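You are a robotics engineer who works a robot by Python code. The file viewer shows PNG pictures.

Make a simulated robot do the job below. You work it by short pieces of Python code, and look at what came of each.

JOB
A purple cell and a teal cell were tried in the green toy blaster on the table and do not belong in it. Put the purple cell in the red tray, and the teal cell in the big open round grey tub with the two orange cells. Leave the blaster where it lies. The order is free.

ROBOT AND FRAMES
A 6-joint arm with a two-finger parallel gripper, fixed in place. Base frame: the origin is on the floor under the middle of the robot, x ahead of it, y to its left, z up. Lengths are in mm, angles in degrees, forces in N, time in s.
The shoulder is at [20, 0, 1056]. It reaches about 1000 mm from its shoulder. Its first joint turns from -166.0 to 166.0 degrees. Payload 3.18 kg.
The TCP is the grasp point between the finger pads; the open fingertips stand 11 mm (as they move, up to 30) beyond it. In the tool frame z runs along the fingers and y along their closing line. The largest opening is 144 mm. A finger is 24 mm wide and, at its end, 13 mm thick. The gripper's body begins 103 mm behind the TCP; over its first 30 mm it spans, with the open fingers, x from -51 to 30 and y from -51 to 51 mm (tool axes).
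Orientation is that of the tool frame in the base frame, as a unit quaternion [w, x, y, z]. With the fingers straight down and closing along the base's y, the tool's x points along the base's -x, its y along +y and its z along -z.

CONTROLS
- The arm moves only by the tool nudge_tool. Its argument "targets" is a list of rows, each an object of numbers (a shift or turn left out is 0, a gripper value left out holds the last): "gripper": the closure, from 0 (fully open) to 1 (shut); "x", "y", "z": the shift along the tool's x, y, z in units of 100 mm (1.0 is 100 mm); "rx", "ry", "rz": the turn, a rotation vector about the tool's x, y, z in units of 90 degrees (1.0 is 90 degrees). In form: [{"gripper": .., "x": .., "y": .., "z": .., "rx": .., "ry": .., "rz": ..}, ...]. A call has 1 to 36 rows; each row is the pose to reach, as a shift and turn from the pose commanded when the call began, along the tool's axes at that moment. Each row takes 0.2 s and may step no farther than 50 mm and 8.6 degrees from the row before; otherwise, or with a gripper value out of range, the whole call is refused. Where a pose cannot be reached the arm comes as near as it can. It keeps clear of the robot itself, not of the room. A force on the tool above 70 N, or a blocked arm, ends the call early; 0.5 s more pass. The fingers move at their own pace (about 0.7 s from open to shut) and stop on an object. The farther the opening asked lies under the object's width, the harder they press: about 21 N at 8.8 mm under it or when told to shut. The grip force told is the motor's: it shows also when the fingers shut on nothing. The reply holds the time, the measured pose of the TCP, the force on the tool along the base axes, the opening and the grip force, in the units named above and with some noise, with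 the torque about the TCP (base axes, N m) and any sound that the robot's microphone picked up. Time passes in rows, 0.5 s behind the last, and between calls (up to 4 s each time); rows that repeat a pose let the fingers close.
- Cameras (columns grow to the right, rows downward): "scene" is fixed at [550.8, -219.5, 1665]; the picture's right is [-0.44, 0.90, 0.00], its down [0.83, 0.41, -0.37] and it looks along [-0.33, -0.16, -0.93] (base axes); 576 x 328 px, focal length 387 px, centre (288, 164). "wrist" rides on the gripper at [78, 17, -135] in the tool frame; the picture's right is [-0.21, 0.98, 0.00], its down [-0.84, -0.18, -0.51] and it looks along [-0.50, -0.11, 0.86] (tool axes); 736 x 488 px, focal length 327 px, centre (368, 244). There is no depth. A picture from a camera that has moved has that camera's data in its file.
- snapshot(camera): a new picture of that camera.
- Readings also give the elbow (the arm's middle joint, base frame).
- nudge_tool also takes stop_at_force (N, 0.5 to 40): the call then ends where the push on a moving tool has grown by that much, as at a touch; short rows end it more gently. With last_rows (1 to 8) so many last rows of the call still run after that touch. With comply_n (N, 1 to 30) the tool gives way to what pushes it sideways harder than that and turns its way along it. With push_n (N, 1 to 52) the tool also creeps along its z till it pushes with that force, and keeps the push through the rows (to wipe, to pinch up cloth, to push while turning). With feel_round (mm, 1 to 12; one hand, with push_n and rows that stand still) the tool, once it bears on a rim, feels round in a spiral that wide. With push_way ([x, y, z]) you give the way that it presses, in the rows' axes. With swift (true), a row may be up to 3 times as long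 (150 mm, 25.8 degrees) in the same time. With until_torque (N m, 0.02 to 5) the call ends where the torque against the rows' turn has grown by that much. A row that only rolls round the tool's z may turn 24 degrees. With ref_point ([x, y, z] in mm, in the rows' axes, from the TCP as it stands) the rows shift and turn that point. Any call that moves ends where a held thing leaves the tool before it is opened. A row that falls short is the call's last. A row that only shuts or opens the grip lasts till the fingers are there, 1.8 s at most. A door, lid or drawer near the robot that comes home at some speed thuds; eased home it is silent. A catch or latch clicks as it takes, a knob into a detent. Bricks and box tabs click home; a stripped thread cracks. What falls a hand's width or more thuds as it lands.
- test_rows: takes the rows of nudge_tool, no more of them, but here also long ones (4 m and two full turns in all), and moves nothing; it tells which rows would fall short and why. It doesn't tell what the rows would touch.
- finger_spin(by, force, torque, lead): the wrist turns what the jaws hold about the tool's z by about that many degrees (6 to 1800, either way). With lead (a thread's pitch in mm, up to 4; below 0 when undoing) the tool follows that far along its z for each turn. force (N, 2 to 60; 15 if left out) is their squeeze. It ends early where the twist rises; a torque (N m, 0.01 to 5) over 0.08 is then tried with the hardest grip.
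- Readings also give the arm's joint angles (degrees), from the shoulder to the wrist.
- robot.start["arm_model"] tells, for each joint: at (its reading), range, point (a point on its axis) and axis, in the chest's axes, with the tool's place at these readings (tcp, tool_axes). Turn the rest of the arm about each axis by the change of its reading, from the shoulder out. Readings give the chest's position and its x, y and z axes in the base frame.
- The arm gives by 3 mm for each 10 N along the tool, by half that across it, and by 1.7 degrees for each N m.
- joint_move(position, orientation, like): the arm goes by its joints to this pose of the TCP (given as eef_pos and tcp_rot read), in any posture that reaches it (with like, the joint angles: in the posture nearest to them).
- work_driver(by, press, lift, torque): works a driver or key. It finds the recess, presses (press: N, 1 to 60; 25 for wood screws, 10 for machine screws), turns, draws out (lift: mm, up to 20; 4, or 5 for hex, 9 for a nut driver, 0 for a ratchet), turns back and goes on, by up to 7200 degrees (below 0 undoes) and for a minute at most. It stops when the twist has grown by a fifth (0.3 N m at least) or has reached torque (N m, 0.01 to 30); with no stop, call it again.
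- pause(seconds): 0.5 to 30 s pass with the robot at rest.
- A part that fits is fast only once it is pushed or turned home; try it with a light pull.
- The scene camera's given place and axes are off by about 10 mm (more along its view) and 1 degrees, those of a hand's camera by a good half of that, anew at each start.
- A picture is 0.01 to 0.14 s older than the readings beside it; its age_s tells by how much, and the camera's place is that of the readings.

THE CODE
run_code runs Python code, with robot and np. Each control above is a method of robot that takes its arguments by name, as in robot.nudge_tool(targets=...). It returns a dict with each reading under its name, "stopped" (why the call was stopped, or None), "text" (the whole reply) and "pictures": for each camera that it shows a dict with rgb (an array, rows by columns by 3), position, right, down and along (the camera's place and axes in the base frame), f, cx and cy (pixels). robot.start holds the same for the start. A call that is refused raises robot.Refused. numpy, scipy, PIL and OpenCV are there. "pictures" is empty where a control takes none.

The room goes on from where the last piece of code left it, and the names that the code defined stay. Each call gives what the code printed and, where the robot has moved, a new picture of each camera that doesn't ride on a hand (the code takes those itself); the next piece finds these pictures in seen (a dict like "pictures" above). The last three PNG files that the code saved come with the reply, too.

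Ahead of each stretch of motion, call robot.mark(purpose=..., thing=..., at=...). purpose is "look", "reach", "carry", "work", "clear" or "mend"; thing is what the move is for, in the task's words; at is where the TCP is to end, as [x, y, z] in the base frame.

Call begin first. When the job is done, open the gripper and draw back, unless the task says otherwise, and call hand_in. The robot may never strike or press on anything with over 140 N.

Request:
begin()

```text
The code runs in /workdir/runs/start0.
time: 0.0
eef_pos: [349.7, -79.9, 1022.0]
tcp_rot: [0.001, -0.001, 1.0, 0.0]
ft_force: [-0.2, 0.6, 0.3]
torque: [0.01, -0.02, -0.03]
width: 143.8
grip_force: 0.0
joint angles: [13.6, 0.5, 0.0, 124.6, 0.1, 54.8, -13.7]
elbow: [59.1, -9.0, 1448.2]
chest position: [0.6, -1.4, 1056.8]
chest axes: [[1.0, 0.0002, 0.0], [-0.0002, 1.0, 0.0], [0.0, 0.0, 1.0]]
at 0 s; pictures: scene
```

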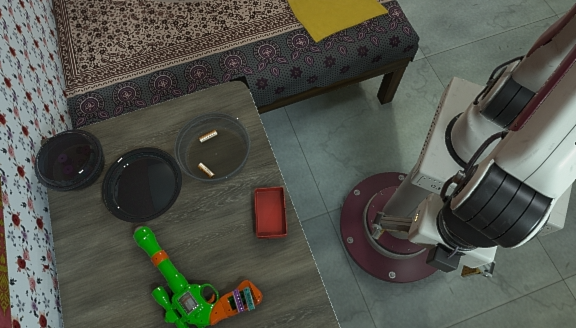

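```python
from PIL import Image
import cv2
print({k:v for k,v in robot.start.items() if k!='pictures'})
s=robot.snapshot(camera='scene'); w=robot.snapshot(camera='wrist')
ps=s['pictures']['scene']; pw=w['pictures']['wrist']
print({k:v for k,v in ps.items() if k!='rgb'});print({k:v for k,v in pw.items() if k!='rgb'})
Image.fromarray(ps['rgb']).resize((1728,984),Image.LANCZOS).save('scene.png')
Image.fromarray(ps['rgb'][210:328,120:300]).resize((1440,944),Image.BICUBIC).save('crop.png')
Image.fromarray(pw['rgb']).save('wrist.png')
```

```text
{'stopped': None, 'text': 'time: 0.0\neef_pos: [349.7, -79.9, 1022.0]\ntcp_rot: [0.001, -0.001, 1.0, 0.0]\nft_force: [-0.2, 0.6, 0.3]\ntorque: [0.01, -0.02, -0.03]\nwidth: 143.8\ngrip_force: 0.0\njoint angles: [13.6, 0.5, 0.0, 124.6, 0.1, 54.8, -13.7]\nelbow: [59.1, -9.0, 1448.2]\nchest position: [0.6, -1.4, 1056.8]\nchest axes: [[1.0, 0.0002, 0.0], [-0.0002, 1.0, 0.0], [0.0, 0.0, 1.0]]', 'time': 0.0, 'eef_pos': [349.7, -79.9, 1022.0], 'tcp_rot': [0.001, -0.001, 1.0, 0.0], 'ft_force': [-0.2, 0.6, 0.3], 'torque': [0.01, -0.02, -0.03], 'width': 143.8, 'grip_force': 0.0, 'joint angles': [13.6, 0.5, 0.0, 124.6, 0.1, 54.8, -13.7], 'elbow': [59.1, -9.0, 1448.2], 'chest position': [0.6, -1.4, 1056.8], 'chest axes': [[1.0, 0.0002, 0.0], [-0.0002, 1.0, 0.0], [0.0, 0.0, 1.0]], 'arm_model': {'at': [13.62, 0.5, 0.0, 124.56, 0.07, 54.83, -13.73], 'range': [[-164.0, 164.0], [-84.0, 118.0], [0.0, 0.0], [2.0, 147.0], [-164.0, 164.0], [-115.0, 55.0], [-172.0, 172.0]], 'point': [[20.0, 0.0, -168.4], [20.0, 0.0, 0.0], [21.0, -0.2, 118.0], [60.5, -9.8, 393.1], [167.6, -35.8, 362.6], [349.6, -79.9, 231.1], [349.8, -79.9, 161.1]], 'axis': [[0.0, 0.0, -1.0], [0.2355, 0.9719, 0.0], [0.0, 0.0, 0.0], [0.2355, 0.9719, 0.0], [0.7955, -0.1928, -0.5744], [0.2362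, 0.9717, 0.0009], [0.0022, 0.0004, -1.0]], 'slides': [False, False, False, False, False, False, False], 'tcp': [350.2, -79.8, -34.8], 'tool_axes': [[-1.0, -0.0013, -0.0022], [-0.0013, 1.0, 0.0004], [0.0022, 0.0004, -1.0]]}}
{'position': array([ 550.8, -219.5, 1665. ]), 'right': array([-0.4409,  0.8975,  0.    ]), 'down': array([ 0.835 ,  0.4102, -0.3667]), 'along': array([-0.3291, -0.1617, -0.9303]), 'f': 386.9, 'cx': 288.0, 'cy': 164.0, 'age_s': 0.046}
{'position': array([ 271.7,  -65.4, 1157.3]), 'right': array([2.068e-01, 9.784e-01, 5.000e-04]), 'down': array([ 0.8422, -0.1782,  0.5087]), 'along': array([ 0.4978, -0.1048, -0.8609]), 'f': 326.6, 'cx': 368.0, 'cy': 244.0, 'age_s': 0.052}
at 0 s; pictures: scene.png, crop.png, wrist.png
```

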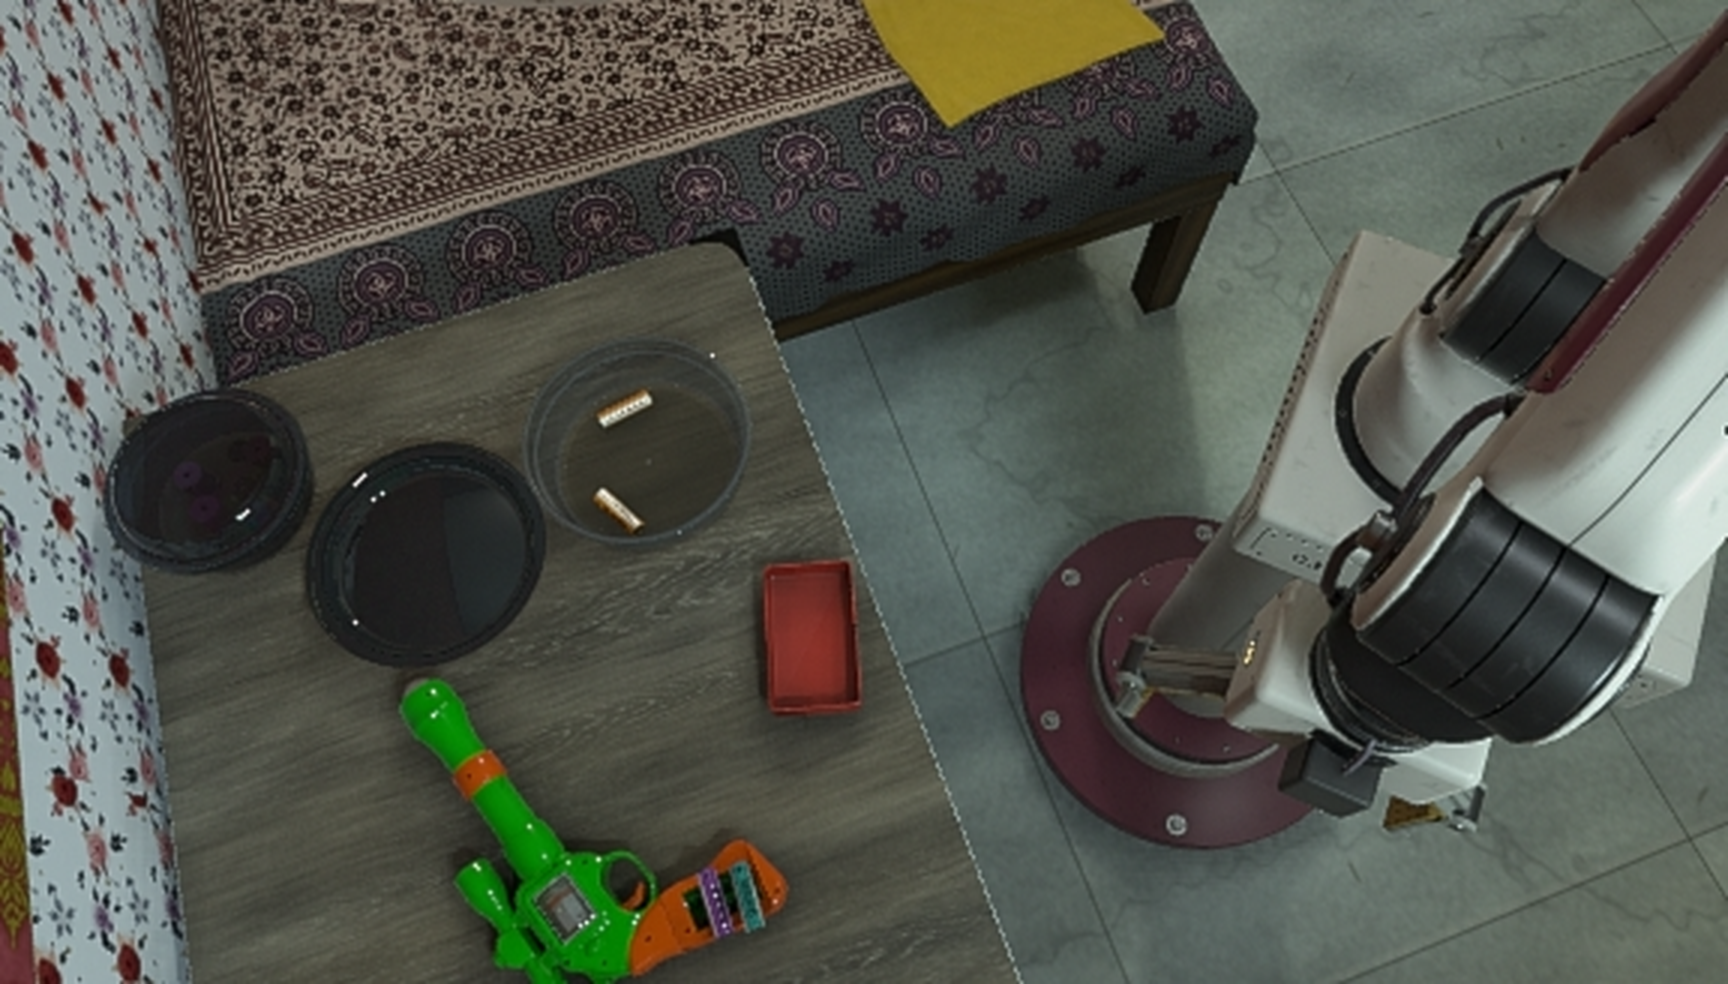

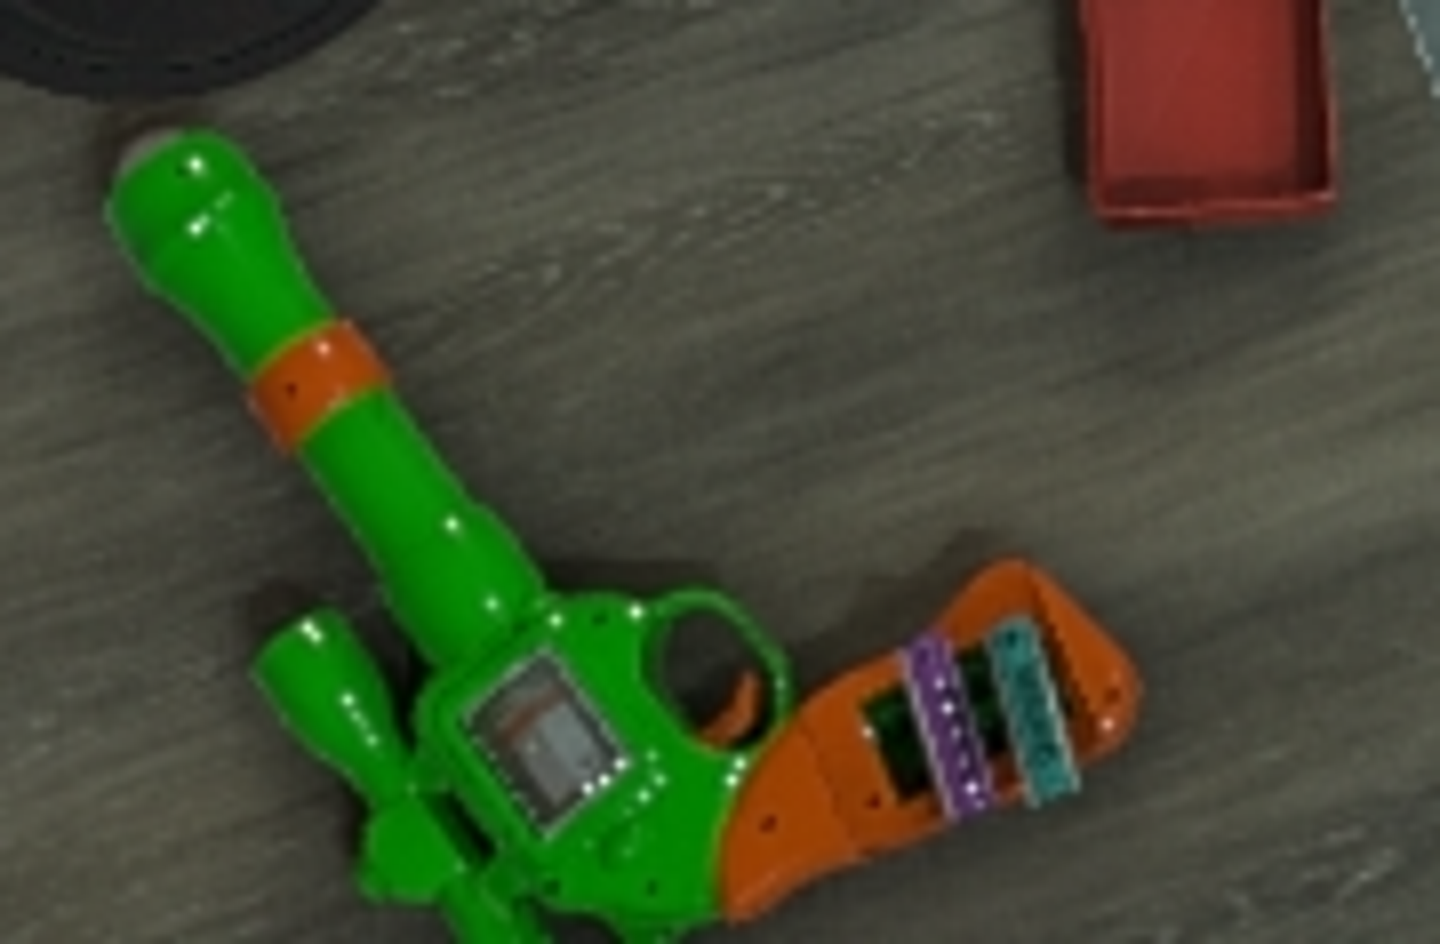

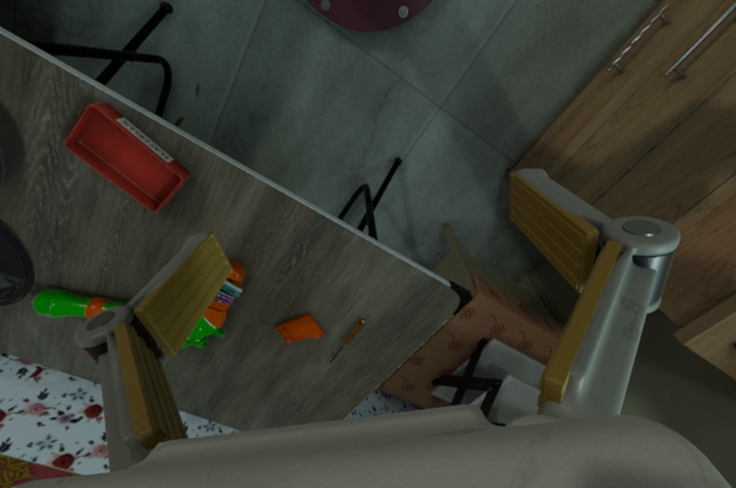

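```python
from scipy.spatial.transform import Rotation as Ro
def ray(p,u,v):
    d=np.array(p['along'])+np.array(p['right'])*(u-p['cx'])/p['f']+np.array(p['down'])*(v-p['cy'])/p['f']
    return np.array(p['position']),d/np.linalg.norm(d)
def atz(p,u,v,z):
    o,d=ray(p,u,v); return o+d*(z-o[2])/d[2]
def proj(p,X):
    q=np.array(X,float)-p['position']; a=q@p['along']
    return np.array([p['cx']+p['f']*(q@p['right'])/a,p['cy']+p['f']*(q@p['down'])/a])
def tri(obs):
    A=np.zeros((3,3));b=np.zeros(3)
    for p,u,v in obs:
        o,d=ray(p,u,v);M=np.eye(3)-np.outer(d,d);A+=M;b+=M@o
    X=np.linalg.solve(A,b)
    return X,[np.round(proj(p,X)-[u,v],1) for p,u,v in obs]
def crop(p,x0,y0,x1,y1,k,name,gain=1.0,grid=10):
    im=np.clip(p['rgb'][y0:y1,x0:x1].astype(float)*gain,0,255).astype(np.uint8)
    im=cv2.resize(im,None,fx=k,fy=k,interpolation=cv2.INTER_CUBIC)
    if grid:
        for x in range((x0//grid+1)*grid,x1,grid):
            X=int((x-x0+.5)*k);cv2.line(im,(X,0),(X,8),(255,255,0),1);cv2.putText(im,str(x),(X-12,20),0,.38,(255,255,0),1)
        for y in range((y0//grid+1)*grid,y1,grid):
            Y=int((y-y0+.5)*k);cv2.line(im,(0,Y),(8,Y),(255,255,0),1);cv2.putText(im,str(y),(10,Y+4),0,.38,(255,255,0),1)
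        for x in range((x0//grid+1)*grid,x1,grid):
            for y in range((y0//grid+1)*grid,y1,grid):
                cv2.circle(im,(int((x-x0+.5)*k),int((y-y0+.5)*k)),1,(255,255,0),-1)
    Image.fromarray(im).save(name)
ps0=ps;pw0=pw
crop(pw,20,80,280,360,4,'a.png',1.6,20)
crop(ps,215,170,315,328,7,'b.png',1.4)
crop(pw,190,250,270,340,10,'c.png',1.6)
```

```text
at 0 s; pictures: a.png, b.png, c.png
```

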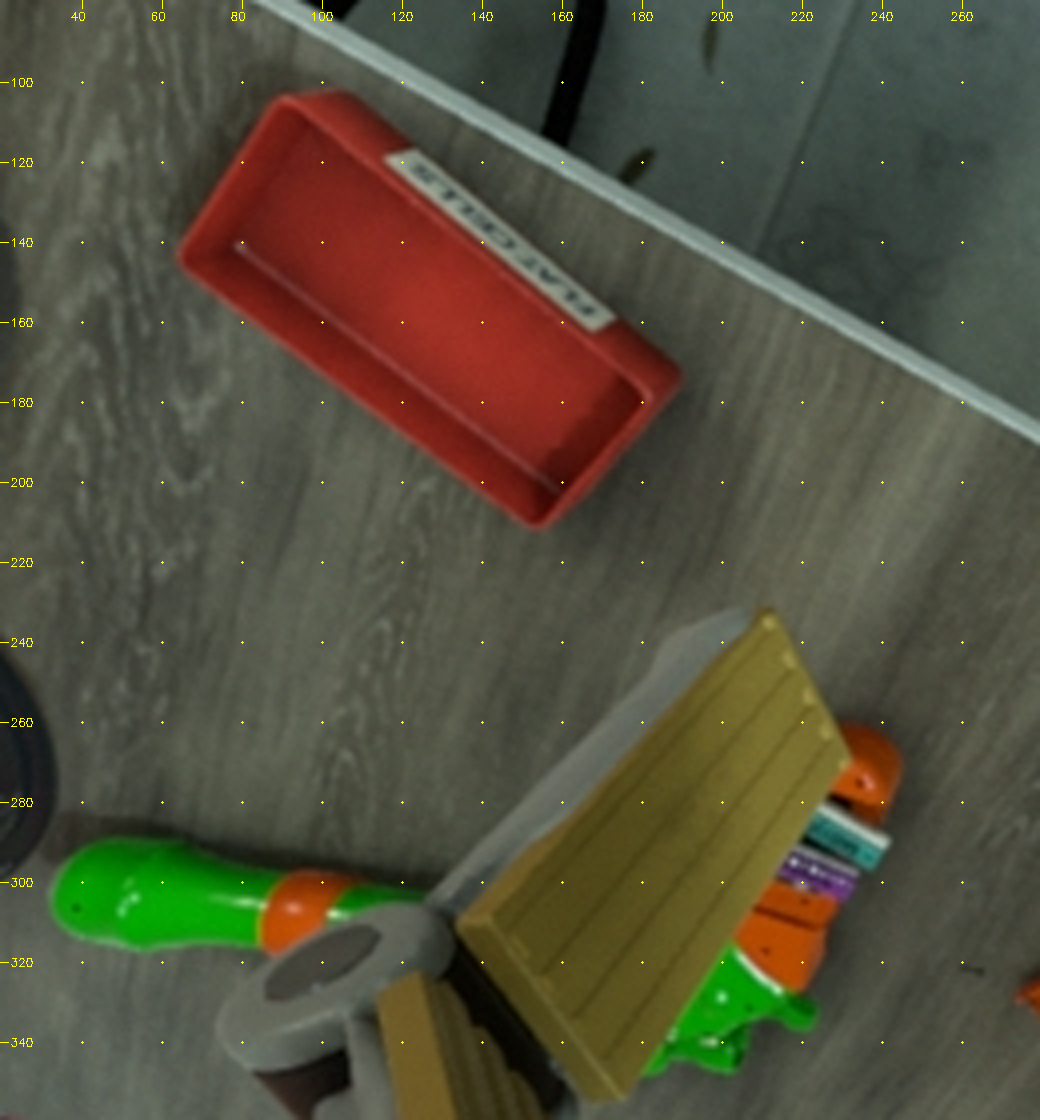

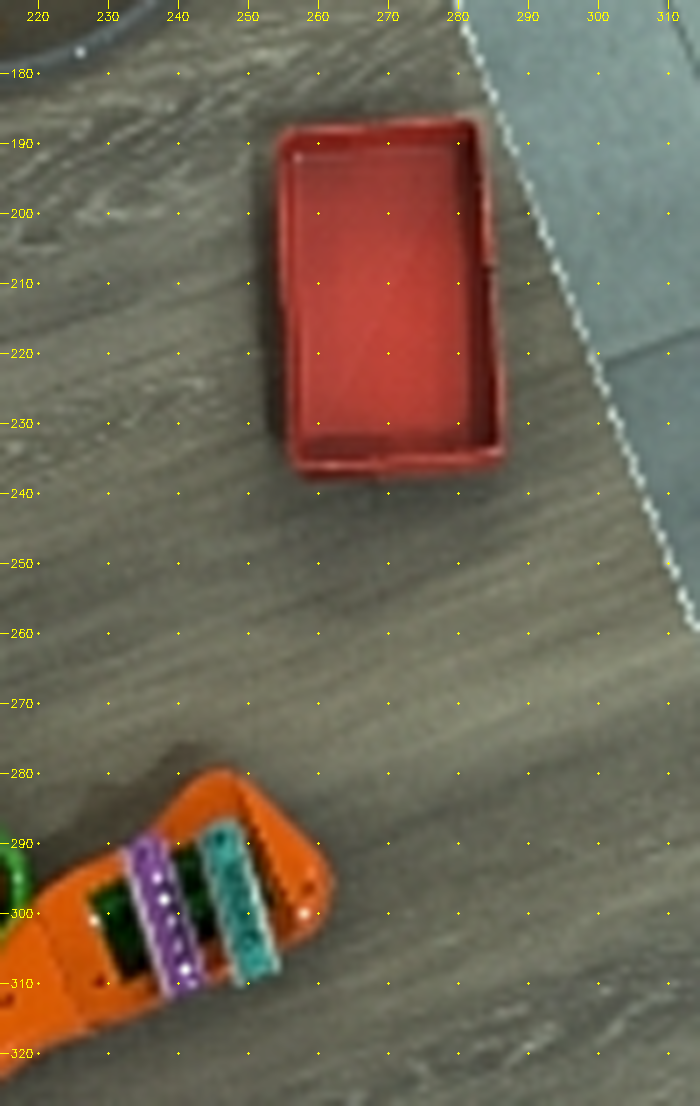

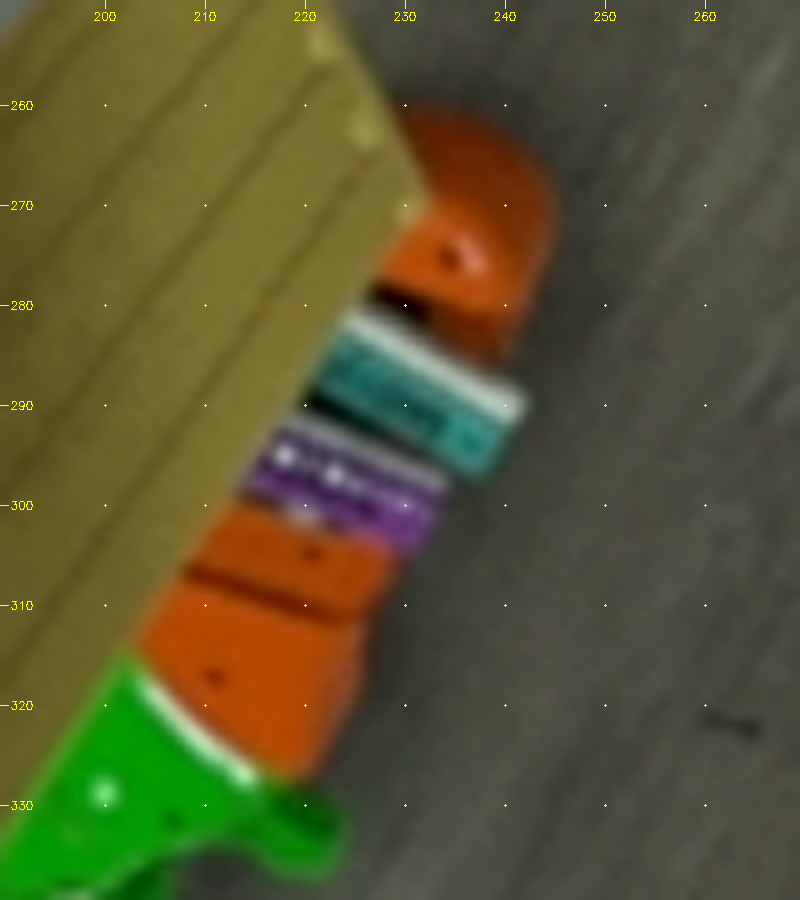

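```python
pairs={'tray_a':((283,187),(90,104.5)),'tray_b':((254.5,188.5),(64.5,143.5)),'tray_c':((256.5,236.3),(153.5,211)),'tray_d':((286.3,234.3),(182.5,179)),
'screw1':((258.6,296.5),(234.5,275.3)),'screw2':((228.8,309.7),(220.7,304.8)),'screw3':((215.6,312.4),(210.8,317.2)),'muzzle_screw':((142.3,231),(38.5,306.3)),
'teal_end':((251.3,309),(239.5,293)),'purp_end':((241,311.3),(232.3,301.5))}
for k,(a,b) in pairs.items():
    X,e=tri([(ps,*a),(pw,*b)]);print(k,X.round(1),e)
for z in (760,780,800):
    print(z,[atz(ps,*q,z).round(1) for q in [(245.7,287.3),(251.3,309),(234.7,289.3),(241,311.3)]])
```

```text
tray_a [ 274.3 -367.4  765.5] [array([ 0.6, -7.4]), array([17.6, 13.1])]
tray_b [ 306.2 -430.8  756.7] [array([ 0.5, -7.5]), array([17.5, 11.1])]
tray_c [ 409.2 -375.4  752. ] [array([-1.1, -8.2]), array([14.8,  7.5])]
tray_d [ 374.9 -313.7  754.8] [array([-1.3, -7.9]), array([14.6,  8.3])]
screw1 [ 529.9 -310.9  752.2] [array([-2.9, -8.2]), array([12.1,  4.5])]
screw2 [ 582.9 -358.2  749.2] [array([-2.9, -8.8]), array([12.1,  4.1])]
screw3 [ 599.9 -380.7  755.4] [array([-2.8, -9. ]), array([12.2,  4. ])]
muzzle_screw [ 515.6 -618.8  769.3] [array([-0.1, -9.5]), array([17.1,  5.5])]
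teal_end [ 560.1 -313.3  757.4] [array([-3.2, -8.5]), array([12.1,  4.2])]
purp_end [ 574.1 -331.4  757.2] [array([-3.1, -8.6]), array([12. ,  4.1])]
760 [array([ 538. , -331.1,  760. ]), array([ 572.5, -298.4,  760. ]), array([ 552.6, -351.1,  760. ]), array([ 586.6, -316.4,  760. ])]
780 [array([ 538.3, -328.6,  780. ]), array([ 572.1, -296.7,  780. ]), array([ 552.5, -348.1,  780. ]), array([ 585.8, -314.3,  780. ])]
800 [array([ 538.6, -326.1,  800. ]), array([ 571.6, -294.9,  800. ]), array([ 552.5, -345.2,  800. ]), array([ 585. , -312.1,  800. ])]
at 0 s; pictures: none, as the robot has not moved
```

```python
def q2R(q): return Ro.from_quat([q[1],q[2],q[3],q[0]]).as_matrix()
def Rdown(ang):
    # fingers down, tool y along base direction ang (deg)
    a=np.radians(ang); y=np.array([np.cos(a),np.sin(a),0]); z=np.array([0,0,-1.]); return np.stack([np.cross(y,z),y,z],1)
cmd={'p':np.array(robot.start['eef_pos'],float),'R':q2R(robot.start['tcp_rot']),'g':0.0}
def gw(wd): return float(np.clip(1-wd/144,0,1))
def rows_from(P,Rs,G):
    rows=[]
    for p,R,g in zip(P,Rs,G):
        d=cmd['R'].T@(p-cmd['p'])/100; r=Ro.from_matrix(cmd['R'].T@R).as_rotvec(degrees=True)/90
        rows.append(dict(gripper=float(g),x=float(d[0]),y=float(d[1]),z=float(d[2]),rx=float(r[0]),ry=float(r[1]),rz=float(r[2])))
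    return rows
def plan(pts,R=None,g=None,step=38,n=None,rspan=(0,1),gspan=(0,1)):
    # Bezier path through control points, eased in and out
    R=cmd['R'] if R is None else R; g=cmd['g'] if g is None else g
    C=np.array([cmd['p']]+[np.array(p,float) for p in pts]); t=np.linspace(0,1,400)
    from scipy.special import comb
    m=len(C)-1; B=sum(comb(m,i)*((1-t)**(m-i)*t**i)[:,None]*C[i] for i in range(m+1))
    L=np.r_[0,np.cumsum(np.linalg.norm(np.diff(B,axis=0),axis=1))]
    rv=Ro.from_matrix(cmd['R'].T@R).as_rotvec(); ang=np.degrees(np.linalg.norm(rv))
    if n is None: n=int(max(2,np.ceil(1.5*L[-1]/step),np.ceil(1.5*ang/7.5/(rspan[1]-rspan[0]))))
    u=np.arange(1,n+1)/n; s=u*u*(3-2*u)
    P=[np.array([np.interp(k*L[-1],L,B[:,j]) for j in range(3)]) for k in s]
    f=lambda k,sp:np.clip((k-sp[0])/(sp[1]-sp[0]),0,1)
    Rs=[cmd['R']@Ro.from_rotvec(rv*f(k,rspan)).as_matrix() for k in s]
    G=[cmd['g']+(g-cmd['g'])*f(k,gspan) for k in s]
    return P,Rs,G
def run(P,Rs,G,**kw):
    r=robot.nudge_tool(targets=rows_from(P,Rs,G),**kw)
    cmd.update(p=P[-1].copy(),R=Rs[-1].copy(),g=G[-1])
    print(r['text']); print('stopped:',r['stopped'],'| cmd',cmd['p'].round(1))
    return r
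views=[]
def look(name='w.png',gain=1.5):
    r=robot.snapshot(camera='wrist'); p=r['pictures']['wrist']; views.append((p,r))
    Image.fromarray(np.clip(p['rgb']*gain,0,255).astype(np.uint8)).resize((1472,976),Image.BICUBIC).save(name); return p
views.append((pw0,w))
print(w.keys())
e=atz(pw,232.3,301.5,757); print(e, e-25*np.array([.707,.707,0]))
tgt=[548,-358,890]
P,Rs,G=plan([[480,-260,1000],tgt],Rdown(45),gw(72),step=45)
print(len(P)); print(robot.test_rows(targets=rows_from(P,Rs,G))['text'])
```

```text
dict_keys(['stopped', 'text', 'taken', 'pictures'])
[ 562.32139964 -346.96311585  757.        ] [ 544.64639964 -364.63811585  757.        ]
13
would fall short: row 7, 8, 9, 10, 11, 12, 13 (row 7: joint 5 at its end (1 is at the shoulder); short by 32.0 mm and 4.0 degrees; no clear posture reaches the last pose from here; it does with the tool turned by [-11.0, 11.0, 0.0] degrees about the base axes)
at 0 s; pictures: scene
```

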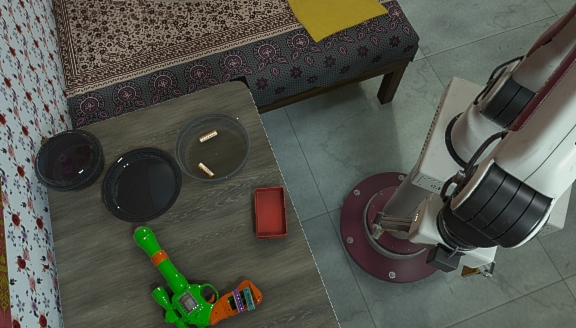

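```python
from scipy.optimize import least_squares
am=robot.start['arm_model']; chest=np.array(robot.start['chest position'])
def fk(q):
    p=np.array(am['tcp']);R=np.array(am['tool_axes']).T
    for i in range(6,-1,-1):
        ax=np.array(am['axis'][i])
        if not ax.any(): continue
        M=Ro.from_rotvec(ax/np.linalg.norm(ax)*np.radians(q[i]-am['at'][i])).as_matrix(); c=np.array(am['point'][i])
        p=c+M@(p-c);R=M@R
    return p+np.array([0,0,1056.8]),R
def ik(p,R,q0=None):
    q0=np.array(am['at'] if q0 is None else q0)
    def f(q):
        pp,RR=fk(q); return np.r_[pp-p,300*Ro.from_matrix(RR@R.T).as_rotvec(),q[2]]
    return least_squares(f,q0).x
def Rl(ang,lean): return Rdown(ang)@Ro.from_euler('y',-lean,degrees=True).as_matrix()
print(Rl(45,10).round(2))
for nm,p,a in [('cell',[550,-360,780],45),('cell',[550,-360,810],45),('cell',[550,-360,840],45),('cell',[535,-345,880],45),('tray',[335,-390,760],28),('tray',[335,-390,850],28),('mid',[450,-380,850],36),('tub',[210,-540,760],0),('tub',[210,-540,870],0)]:
    print(nm,p,[(l,ik(np.array(p),Rl(a,l))[[3,5]].round(1)) for l in (0,5,10,15)])
for z in (725,790): print(atz(ps,213,148,z),atz(ps,176,148,z),atz(ps,250,148,z))
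```

```text
[[-0.7   0.71  0.12]
 [ 0.7   0.71 -0.12]
 [-0.17  0.   -0.98]]
cell [550, -360, 780] [(0, array([70.6, 50.8])), (5, array([77.6, 41.9])), (10, array([83.8, 33.3])), (15, array([89.5, 24.7]))]
cell [550, -360, 810] [(0, array([70.6, 53.5])), (5, array([77.5, 44.7])), (10, array([83.8, 36.1])), (15, array([89.6, 27.7]))]
cell [550, -360, 840] [(0, array([70. , 56.5])), (5, array([77. , 47.8])), (10, array([83.4, 39.2])), (15, array([89.3, 30.8]))]
cell [535, -345, 880] [(0, array([75.1, 57.4])), (5, array([81.6, 49.2])), (10, array([87.7, 41. ])), (15, array([93.3, 32.8]))]
tray [335, -390, 760] [(0, array([106.1,  28.3])), (5, array([110.8,  20.3])), (10, array([115.4,  12.3])), (15, array([119.7,  -5. ]))]
tray [335, -390, 850] [(0, array([105.5,  38.8])), (5, array([110.3,  31.3])), (10, array([115. ,  23.7])), (15, array([119.5,  16.1]))]
mid [450, -380, 850] [(0, array([88.7, 47.6])), (5, array([94.3, 39.7])), (10, array([99.5, 31.8])), (15, array([104.5,  24. ]))]
tub [210, -540, 760] [(0, array([89.6, 38.1])), (5, array([94.9, 30.2])), (10, array([ 99.9, -22.5])), (15, array([104.5, -15.3]))]
tub [210, -540, 870] [(0, array([88.4, 49.7])), (5, array([93.8, 42.2])), (10, array([98.9, 34.8])), (15, array([103.8,  27.5]))]
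[ 265.07911818 -581.72408051  725.        ] [ 308.38886164 -669.8857833   725.        ] [ 221.76937471 -493.56237772  725.        ]
[ 284.8364132  -556.67667069  790.        ] [ 325.15133398 -638.74208552  790.        ] [ 244.52149242 -474.61125585  790.        ]
at 0 s; pictures: none, as the robot has not moved
```

```python
tgt=[540,-352,875]
P,Rs,G=plan([[460,-240,965],tgt],Rl(45,5),gw(72),step=45)
t=robot.test_rows(targets=rows_from(P,Rs,G))['text'];print(t)
print([ik(p,R)[5].round(1) for p,R in zip(P,Rs)])
if 'would fall short' not in t:
    robot.mark(purpose='reach',thing='purple cell',at=tgt)
    r1=run(P,Rs,G); p1=look()
```

```text
every row is in reach
[np.float64(54.5), np.float64(53.7), np.float64(52.5), np.float64(51.2), np.float64(49.9), np.float64(49.0), np.float64(48.3), np.float64(48.1), np.float64(48.2), np.float64(48.6), np.float64(49.1), np.float64(49.5), np.float64(49.7)]
time: 3.2
eef_pos: [539.4, -352.4, 873.2]
tcp_rot: [0.04, 0.383, 0.923, -0.017]
ft_force: [-0.9, 0.1, -0.7]
torque: [0.0, 0.03, 0.01]
width: 73.6
grip_force: 0.1
joint angles: [33.7, 45.9, 0.0, 79.5, -1.4, 49.7, 12.2]
elbow: [276.1, -171.5, 1304.3]
joints allow a turn about the tool's z of: [160.0, -180.0]
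chest position: [0.6, -1.4, 1056.8]
chest axes: [[1.0, 0.0, 0.0], [0.0, 1.0, 0.0], [0.0, 0.0, 1.0]]
stopped: None | cmd [ 540. -352.  875.]
at 3 s; pictures: scene, w.png
```

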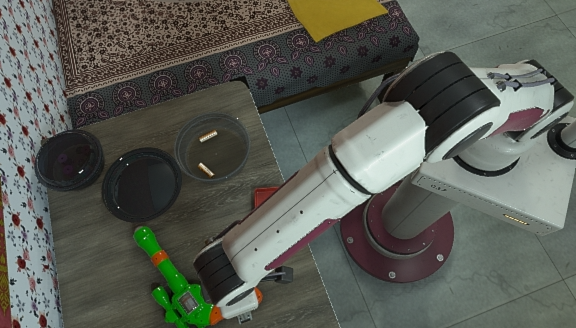

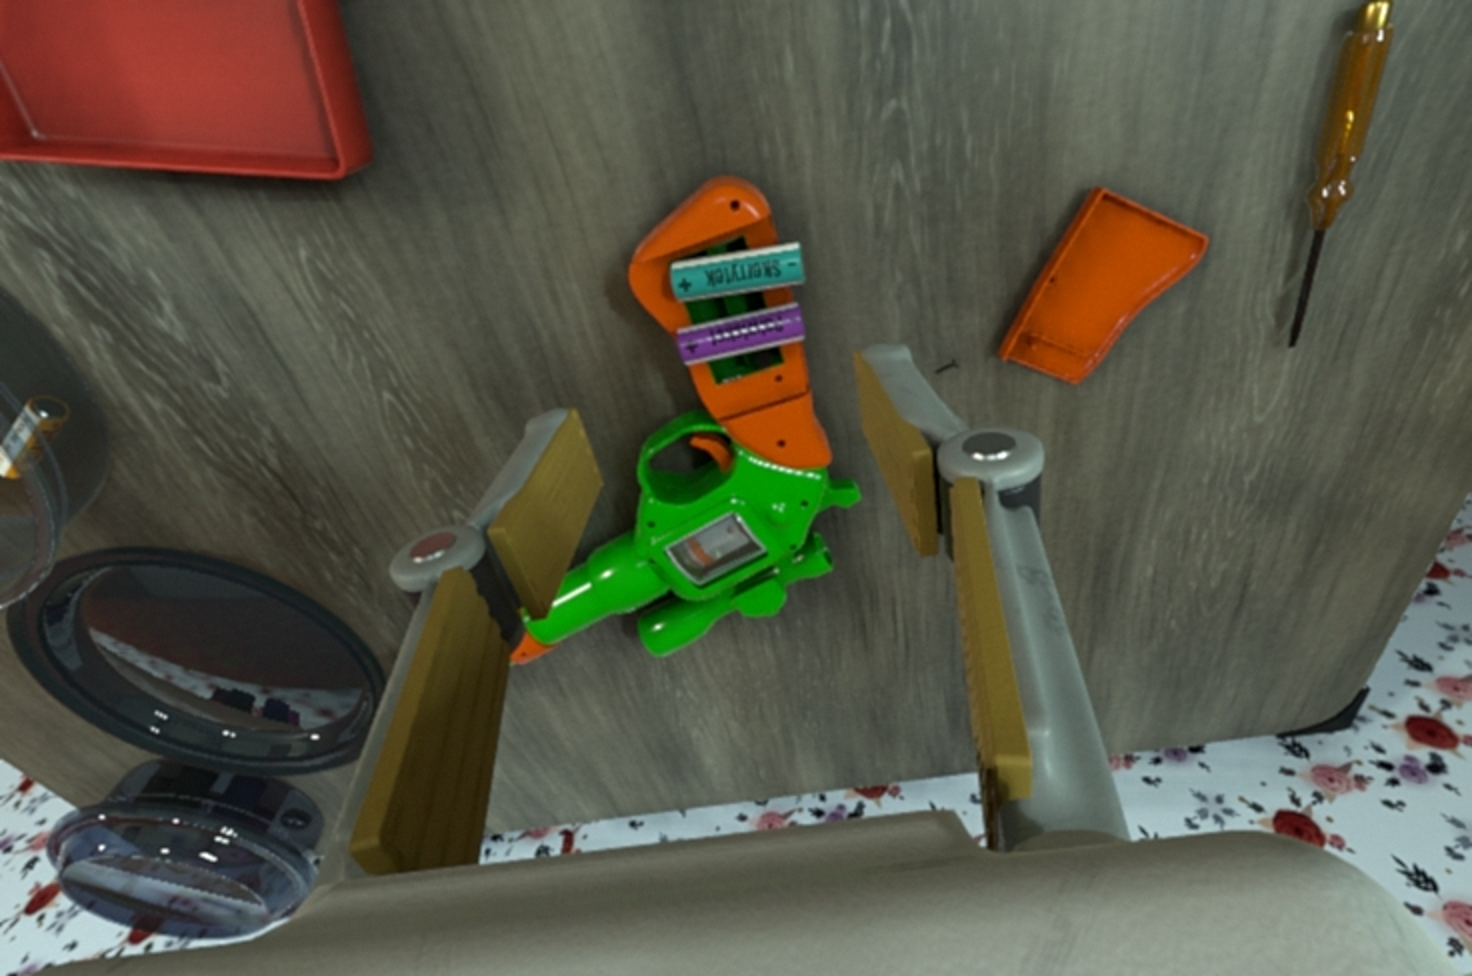

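```python
def avg(n=4):
    ims=[robot.snapshot(camera='wrist')['pictures']['wrist'] for i in range(n)]
    p=dict(ims[-1]); p['rgb']=np.mean([i['rgb'] for i in ims],0); 
    for k in ('position','right','down','along'): p[k]=np.mean([i[k] for i in ims],0)
    return p
p1=avg()
print({k:v for k,v in p1.items() if k!='rgb'})
crop(p1,305,80,435,240,7,'a.png',1.6)
crop(p1,220,160,500,320,5,'b.png',1.8)
crop(pw0,490,155,620,300,7,'c.png',2)
```

```text
{'position': array([ 489.4, -278.7, 1002.1]), 'right': array([0.8387, 0.5444, 0.0151]), 'down': array([ 0.4368, -0.689 ,  0.5783]), 'along': array([ 0.3253, -0.4785, -0.8157]), 'f': 326.6, 'cx': 368.0, 'cy': 244.0, 'age_s': 0.05}
at 3 s; pictures: a.png, b.png, c.png
```

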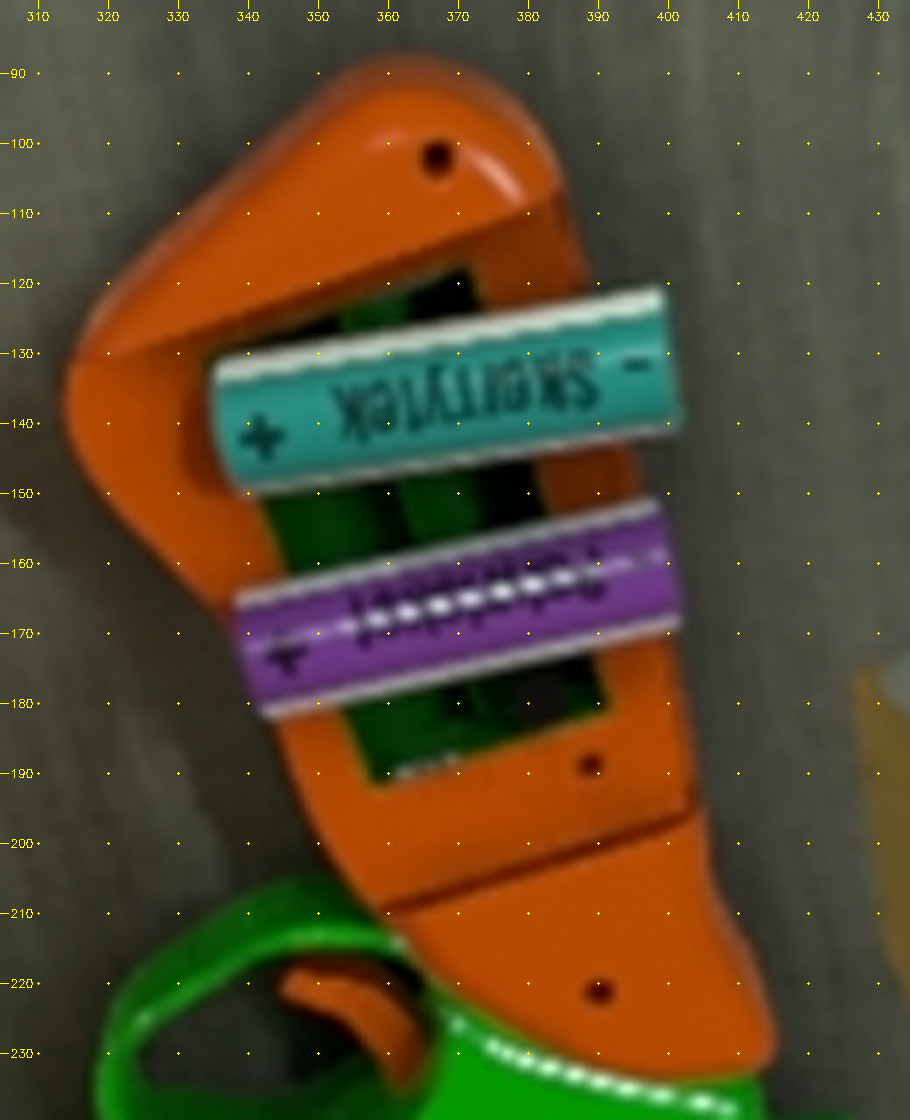

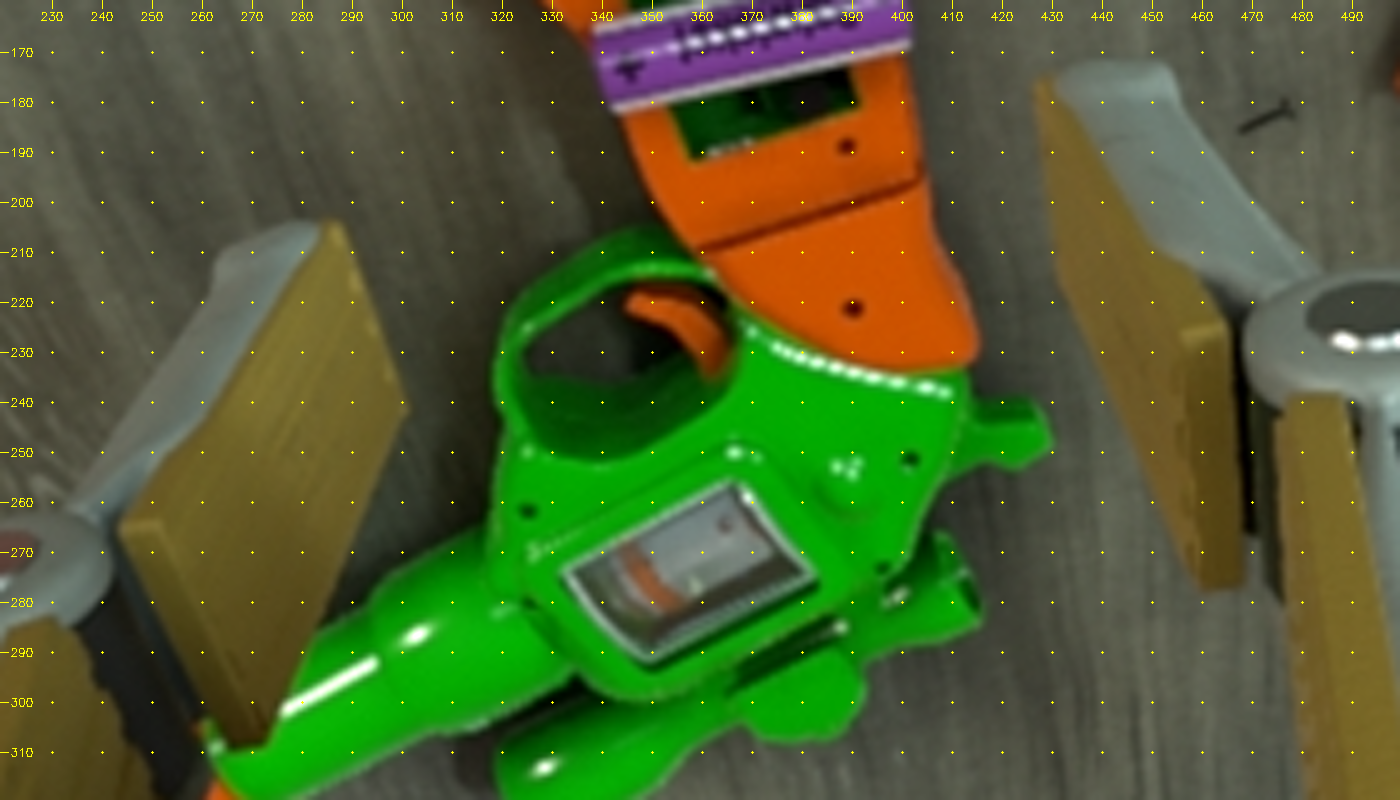

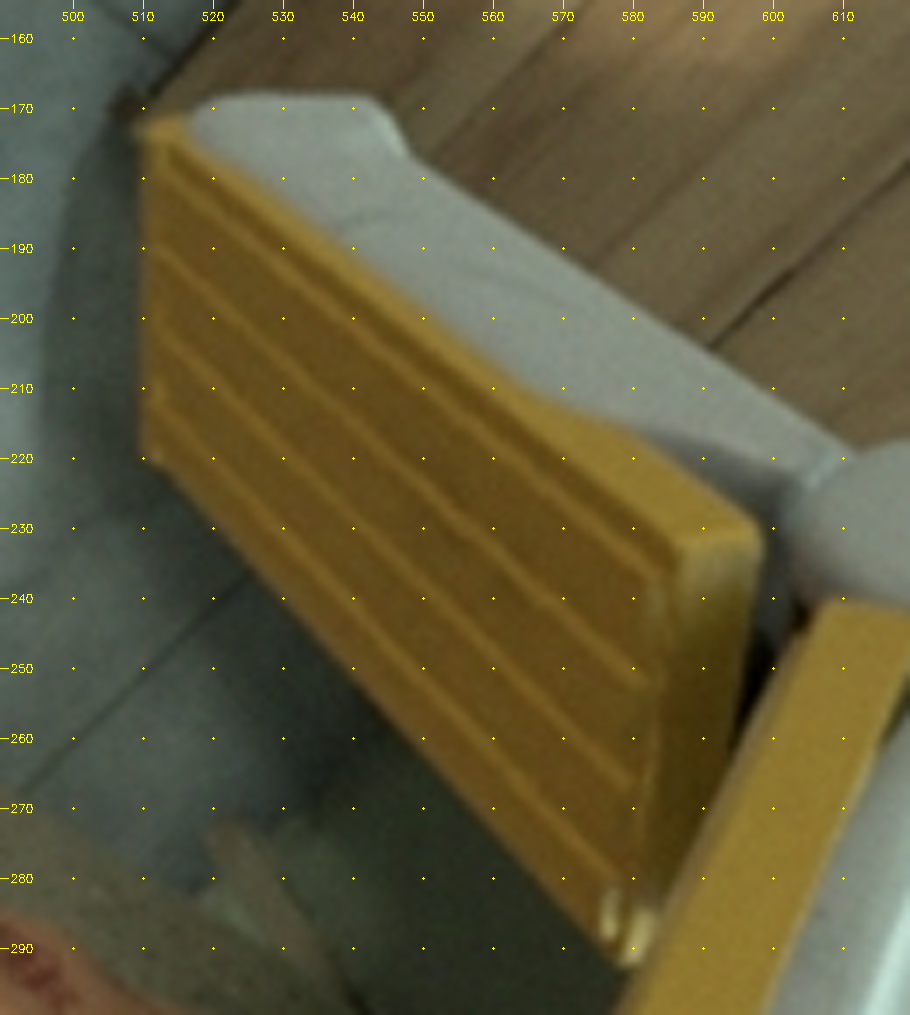

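```python
R0=q2R(robot.start['tcp_rot']); 
def camR(p): 
    M=np.stack([p['right'],p['down'],p['along']],1); U,_,Vt=np.linalg.svd(M); return U@Vt
Rc_t=R0.T@camR(pw0); tc_t=R0.T@(pw0['position']-robot.start['eef_pos']); print(tc_t,Rc_t.round(3))
R1=q2R(r1['tcp_rot']); print(R1.T@(p1['position']-r1['eef_pos']),(R1.T@camR(p1)).round(3))
V={'s':ps0,'0':pw0,'1':p1}
obs={k:{'s':a,'0':b} for k,(a,b) in pairs.items() if 'end' not in k}
obs['screw1']['1']=(367,102.1);obs['screw2']['1']=(389,188.7);obs['screw3']['1']=(390.2,221.2)
obs['tray_c']['1']=(168,87.5)
obs['screw4']={'0':(206.8,331.3),'1':(401.6,251.3)}
obs['loose']={'0':(262.8,321.8),'1':(472.8,183.3)}
obs['drv_tip']={'0':(330.5,362),'1':(646.3,173)}
obs['teal_m']={'s':(251.3,309),'0':(239.8,293.3),'1':(400.7,130.7)}
obs['purp_m']={'s':(241,311.3),'0':(232.5,301.3),'1':(400.4,159.8)}
obs['teal_p']={'s':(245.7,287.3),'1':(337,140.3)}
obs['purp_p']={'s':(234.7,289.3),'1':(340,173.2)}
fobs=[(143.8,-1,1,(212.5,232)),(143.8,-1,-1,(232.5,270)),(143.8,1,1,(509.5,172.5)),(143.8,1,-1,(510,220)),
(73.6,-1,1,(287.5,204)),(73.6,-1,-1,(301.5,241.5)),(73.6,1,1,(426.5,175)),(73.6,1,-1,(431,216))]
def corr(p,d):
    R=camR(p); R2=R@Ro.from_rotvec(d[3:],degrees=True).as_matrix()
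    return dict(p,position=p['position']+R@d[:3],right=R2[:,0],down=R2[:,1],along=R2[:,2],cx=p['cx']-.5,cy=p['cy']-.5)
ptool=dict(position=tc_t,right=Rc_t[:,0],down=Rc_t[:,1],along=Rc_t[:,2],f=326.6,cx=368,cy=244)
def ba(verbose=True):
    global dW,dS,PT,TIP,HW
    names=list(obs); ws=sorted({f[0] for f in fobs})
    X0=np.array([tri([(V[v],*uv) for v,uv in obs[k].items()])[0] for k in names])
    x0=np.r_[np.zeros(12),11.5,[11 if wd>140 else 27 for wd in ws],X0.ravel()]
    def f(x,det=False):
        dW,dS=x[:6],x[6:12];hw=x[12];tz=dict(zip(ws,x[13:13+len(ws)]));X=x[13+len(ws):].reshape(-1,3)
        C={v:corr(p,dS if v[0]=='s' else dW) for v,p in V.items()}; r=[dW[:3]/4,dW[3:]/.5,dS[:3]/10,dS[3:]/1,[(hw-11.5)/1,(tz[143.8]-11)/.7]]
        for k,P in zip(names,X):
            es=[]
            for v,uv in obs[k].items(): e=proj(C[v],P)-uv; r.append(e/.6); es.append((v,*e.round(1).tolist()))
            if det and not k.startswith('f_'): print(k,P.round(1),es)
        ct=corr(ptool,dW)
        for wd,sy,sx,uv in fobs:
            e=proj(ct,[sx*hw,sy*wd/2,tz[wd]])-uv; r.append(e/1.0)
            if det: print(wd,sy,sx,e.round(1))
        return np.concatenate(r)
    s=least_squares(f,x0,loss='soft_l1');x=s.x
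    if verbose: f(x,True)
    dW,dS=x[:6],x[6:12];HW=x[12];TIP=dict(zip(ws,x[13:13+len(ws)]));PT=dict(zip(names,x[13+len(ws):].reshape(-1,3)))
    sd=np.sqrt(np.diag(np.linalg.inv(s.jac.T@s.jac)))
    print('dW',dW.round(2),sd[:6].round(2),'dS',dS.round(2),'hw',HW,TIP)
ba()
for c in ('teal','purp'):
    d=PT[c+'_m']-PT[c+'_p'];print(c,(PT[c+'_m']+PT[c+'_p'])/2,np.linalg.norm(d),np.degrees(np.arctan2(d[1],d[0])))
crop(pw0,250,300,380,375,9,'a.png',2)
crop(p1,480,0,736,200,5,'b.png',1.8,20)
```

```text
[  77.7000886    14.65570009 -135.45570009] [[-0.209 -0.843 -0.496]
 [ 0.978 -0.18  -0.106]
 [-0.    -0.507  0.862]]
[  75.96841681   16.54987411 -136.02132669] [[-0.207 -0.843 -0.495]
 [ 0.978 -0.178 -0.107]
 [ 0.002 -0.507  0.862]]
tray_a [ 266.3 -387.6  744.3] [('s', 0.0, -0.0), ('0', 0.0, 0.0)]
tray_b [ 299.7 -453.3  737.4] [('s', -0.0, 0.3), ('0', -0.1, -0.1)]
tray_c [ 405.9 -393.   741.6] [('s', -0.0, -0.8), ('0', -1.5, 0.2), ('1', 0.4, -0.3)]
tray_d [ 372.  -328.5  741.9] [('s', -0.0, -0.2), ('0', 0.1, 0.1)]
screw1 [ 529.9 -324.   745.9] [('s', 0.0, 0.0), ('0', -0.1, -0.0), ('1', 0.0, -0.0)]
screw2 [ 584.2 -373.2  742.5] [('s', -0.1, 0.0), ('0', 0.2, 0.2), ('1', -0.1, -0.0)]
screw3 [ 601.5 -396.6  748.6] [('s', -0.1, -0.0), ('0', 0.1, 0.2), ('1', -0.1, -0.1)]
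muzzle_screw [ 515.1 -647.   757.9] [('s', -0.0, -0.3), ('0', 0.1, 0.1)]
screw4 [ 631.1 -419.1  747.5] [('0', 0.0, 0.0), ('1', -0.0, 0.0)]
loose [ 656.3 -335.4  717.1] [('0', -0.0, -0.0), ('1', 0.0, 0.0)]
drv_tip [ 779.7 -241.3  723. ] [('0', -0.1, -0.3), ('1', 0.1, 0.1)]
teal_m [ 560.9 -326.1  752. ] [('s', -0.0, 0.1), ('0', 0.1, 0.1), ('1', -0.1, -0.0)]
purp_m [ 574.6 -344.8  750.9] [('s', 0.2, -0.1), ('0', 0.2, -0.0), ('1', -0.0, 0.1)]
teal_p [ 525.2 -359.4  747.4] [('s', 0.1, 0.4), ('1', -0.1, 0.0)]
purp_p [ 539.9 -379.7  752.1] [('s', 0.1, 0.3), ('1', -0.1, 0.0)]
143.8 -1 1 [ 0.1 -0.2]
143.8 -1 -1 [0.1 0.1]
143.8 1 1 [0.7 0.4]
143.8 1 -1 [-0.3 -0.6]
73.6 -1 1 [ 0.1 -0.6]
73.6 -1 -1 [ 0.  -0.3]
73.6 1 1 [-0.6  0.4]
73.6 1 -1 [0.2 0.8]
dW [ 5.89  1.39  6.27 -0.44 -0.03  0.02] [0.48 0.72 0.83 0.2  0.13 0.19] dS [ -1.87  -7.99 -13.02   1.19  -0.63   1.29] hw 11.88911405758977 {73.6: np.float64(28.775764928856724), 143.8: np.float64(10.957856384880914)}
teal [ 543.0683501  -342.78461287  749.74739522] 49.05376929835119 42.9508494388466
purp [ 557.23874592 -362.23994276  751.4953591 ] 49.180901109410364 45.105045500683836
at 3 s; pictures: a.png, b.png
```

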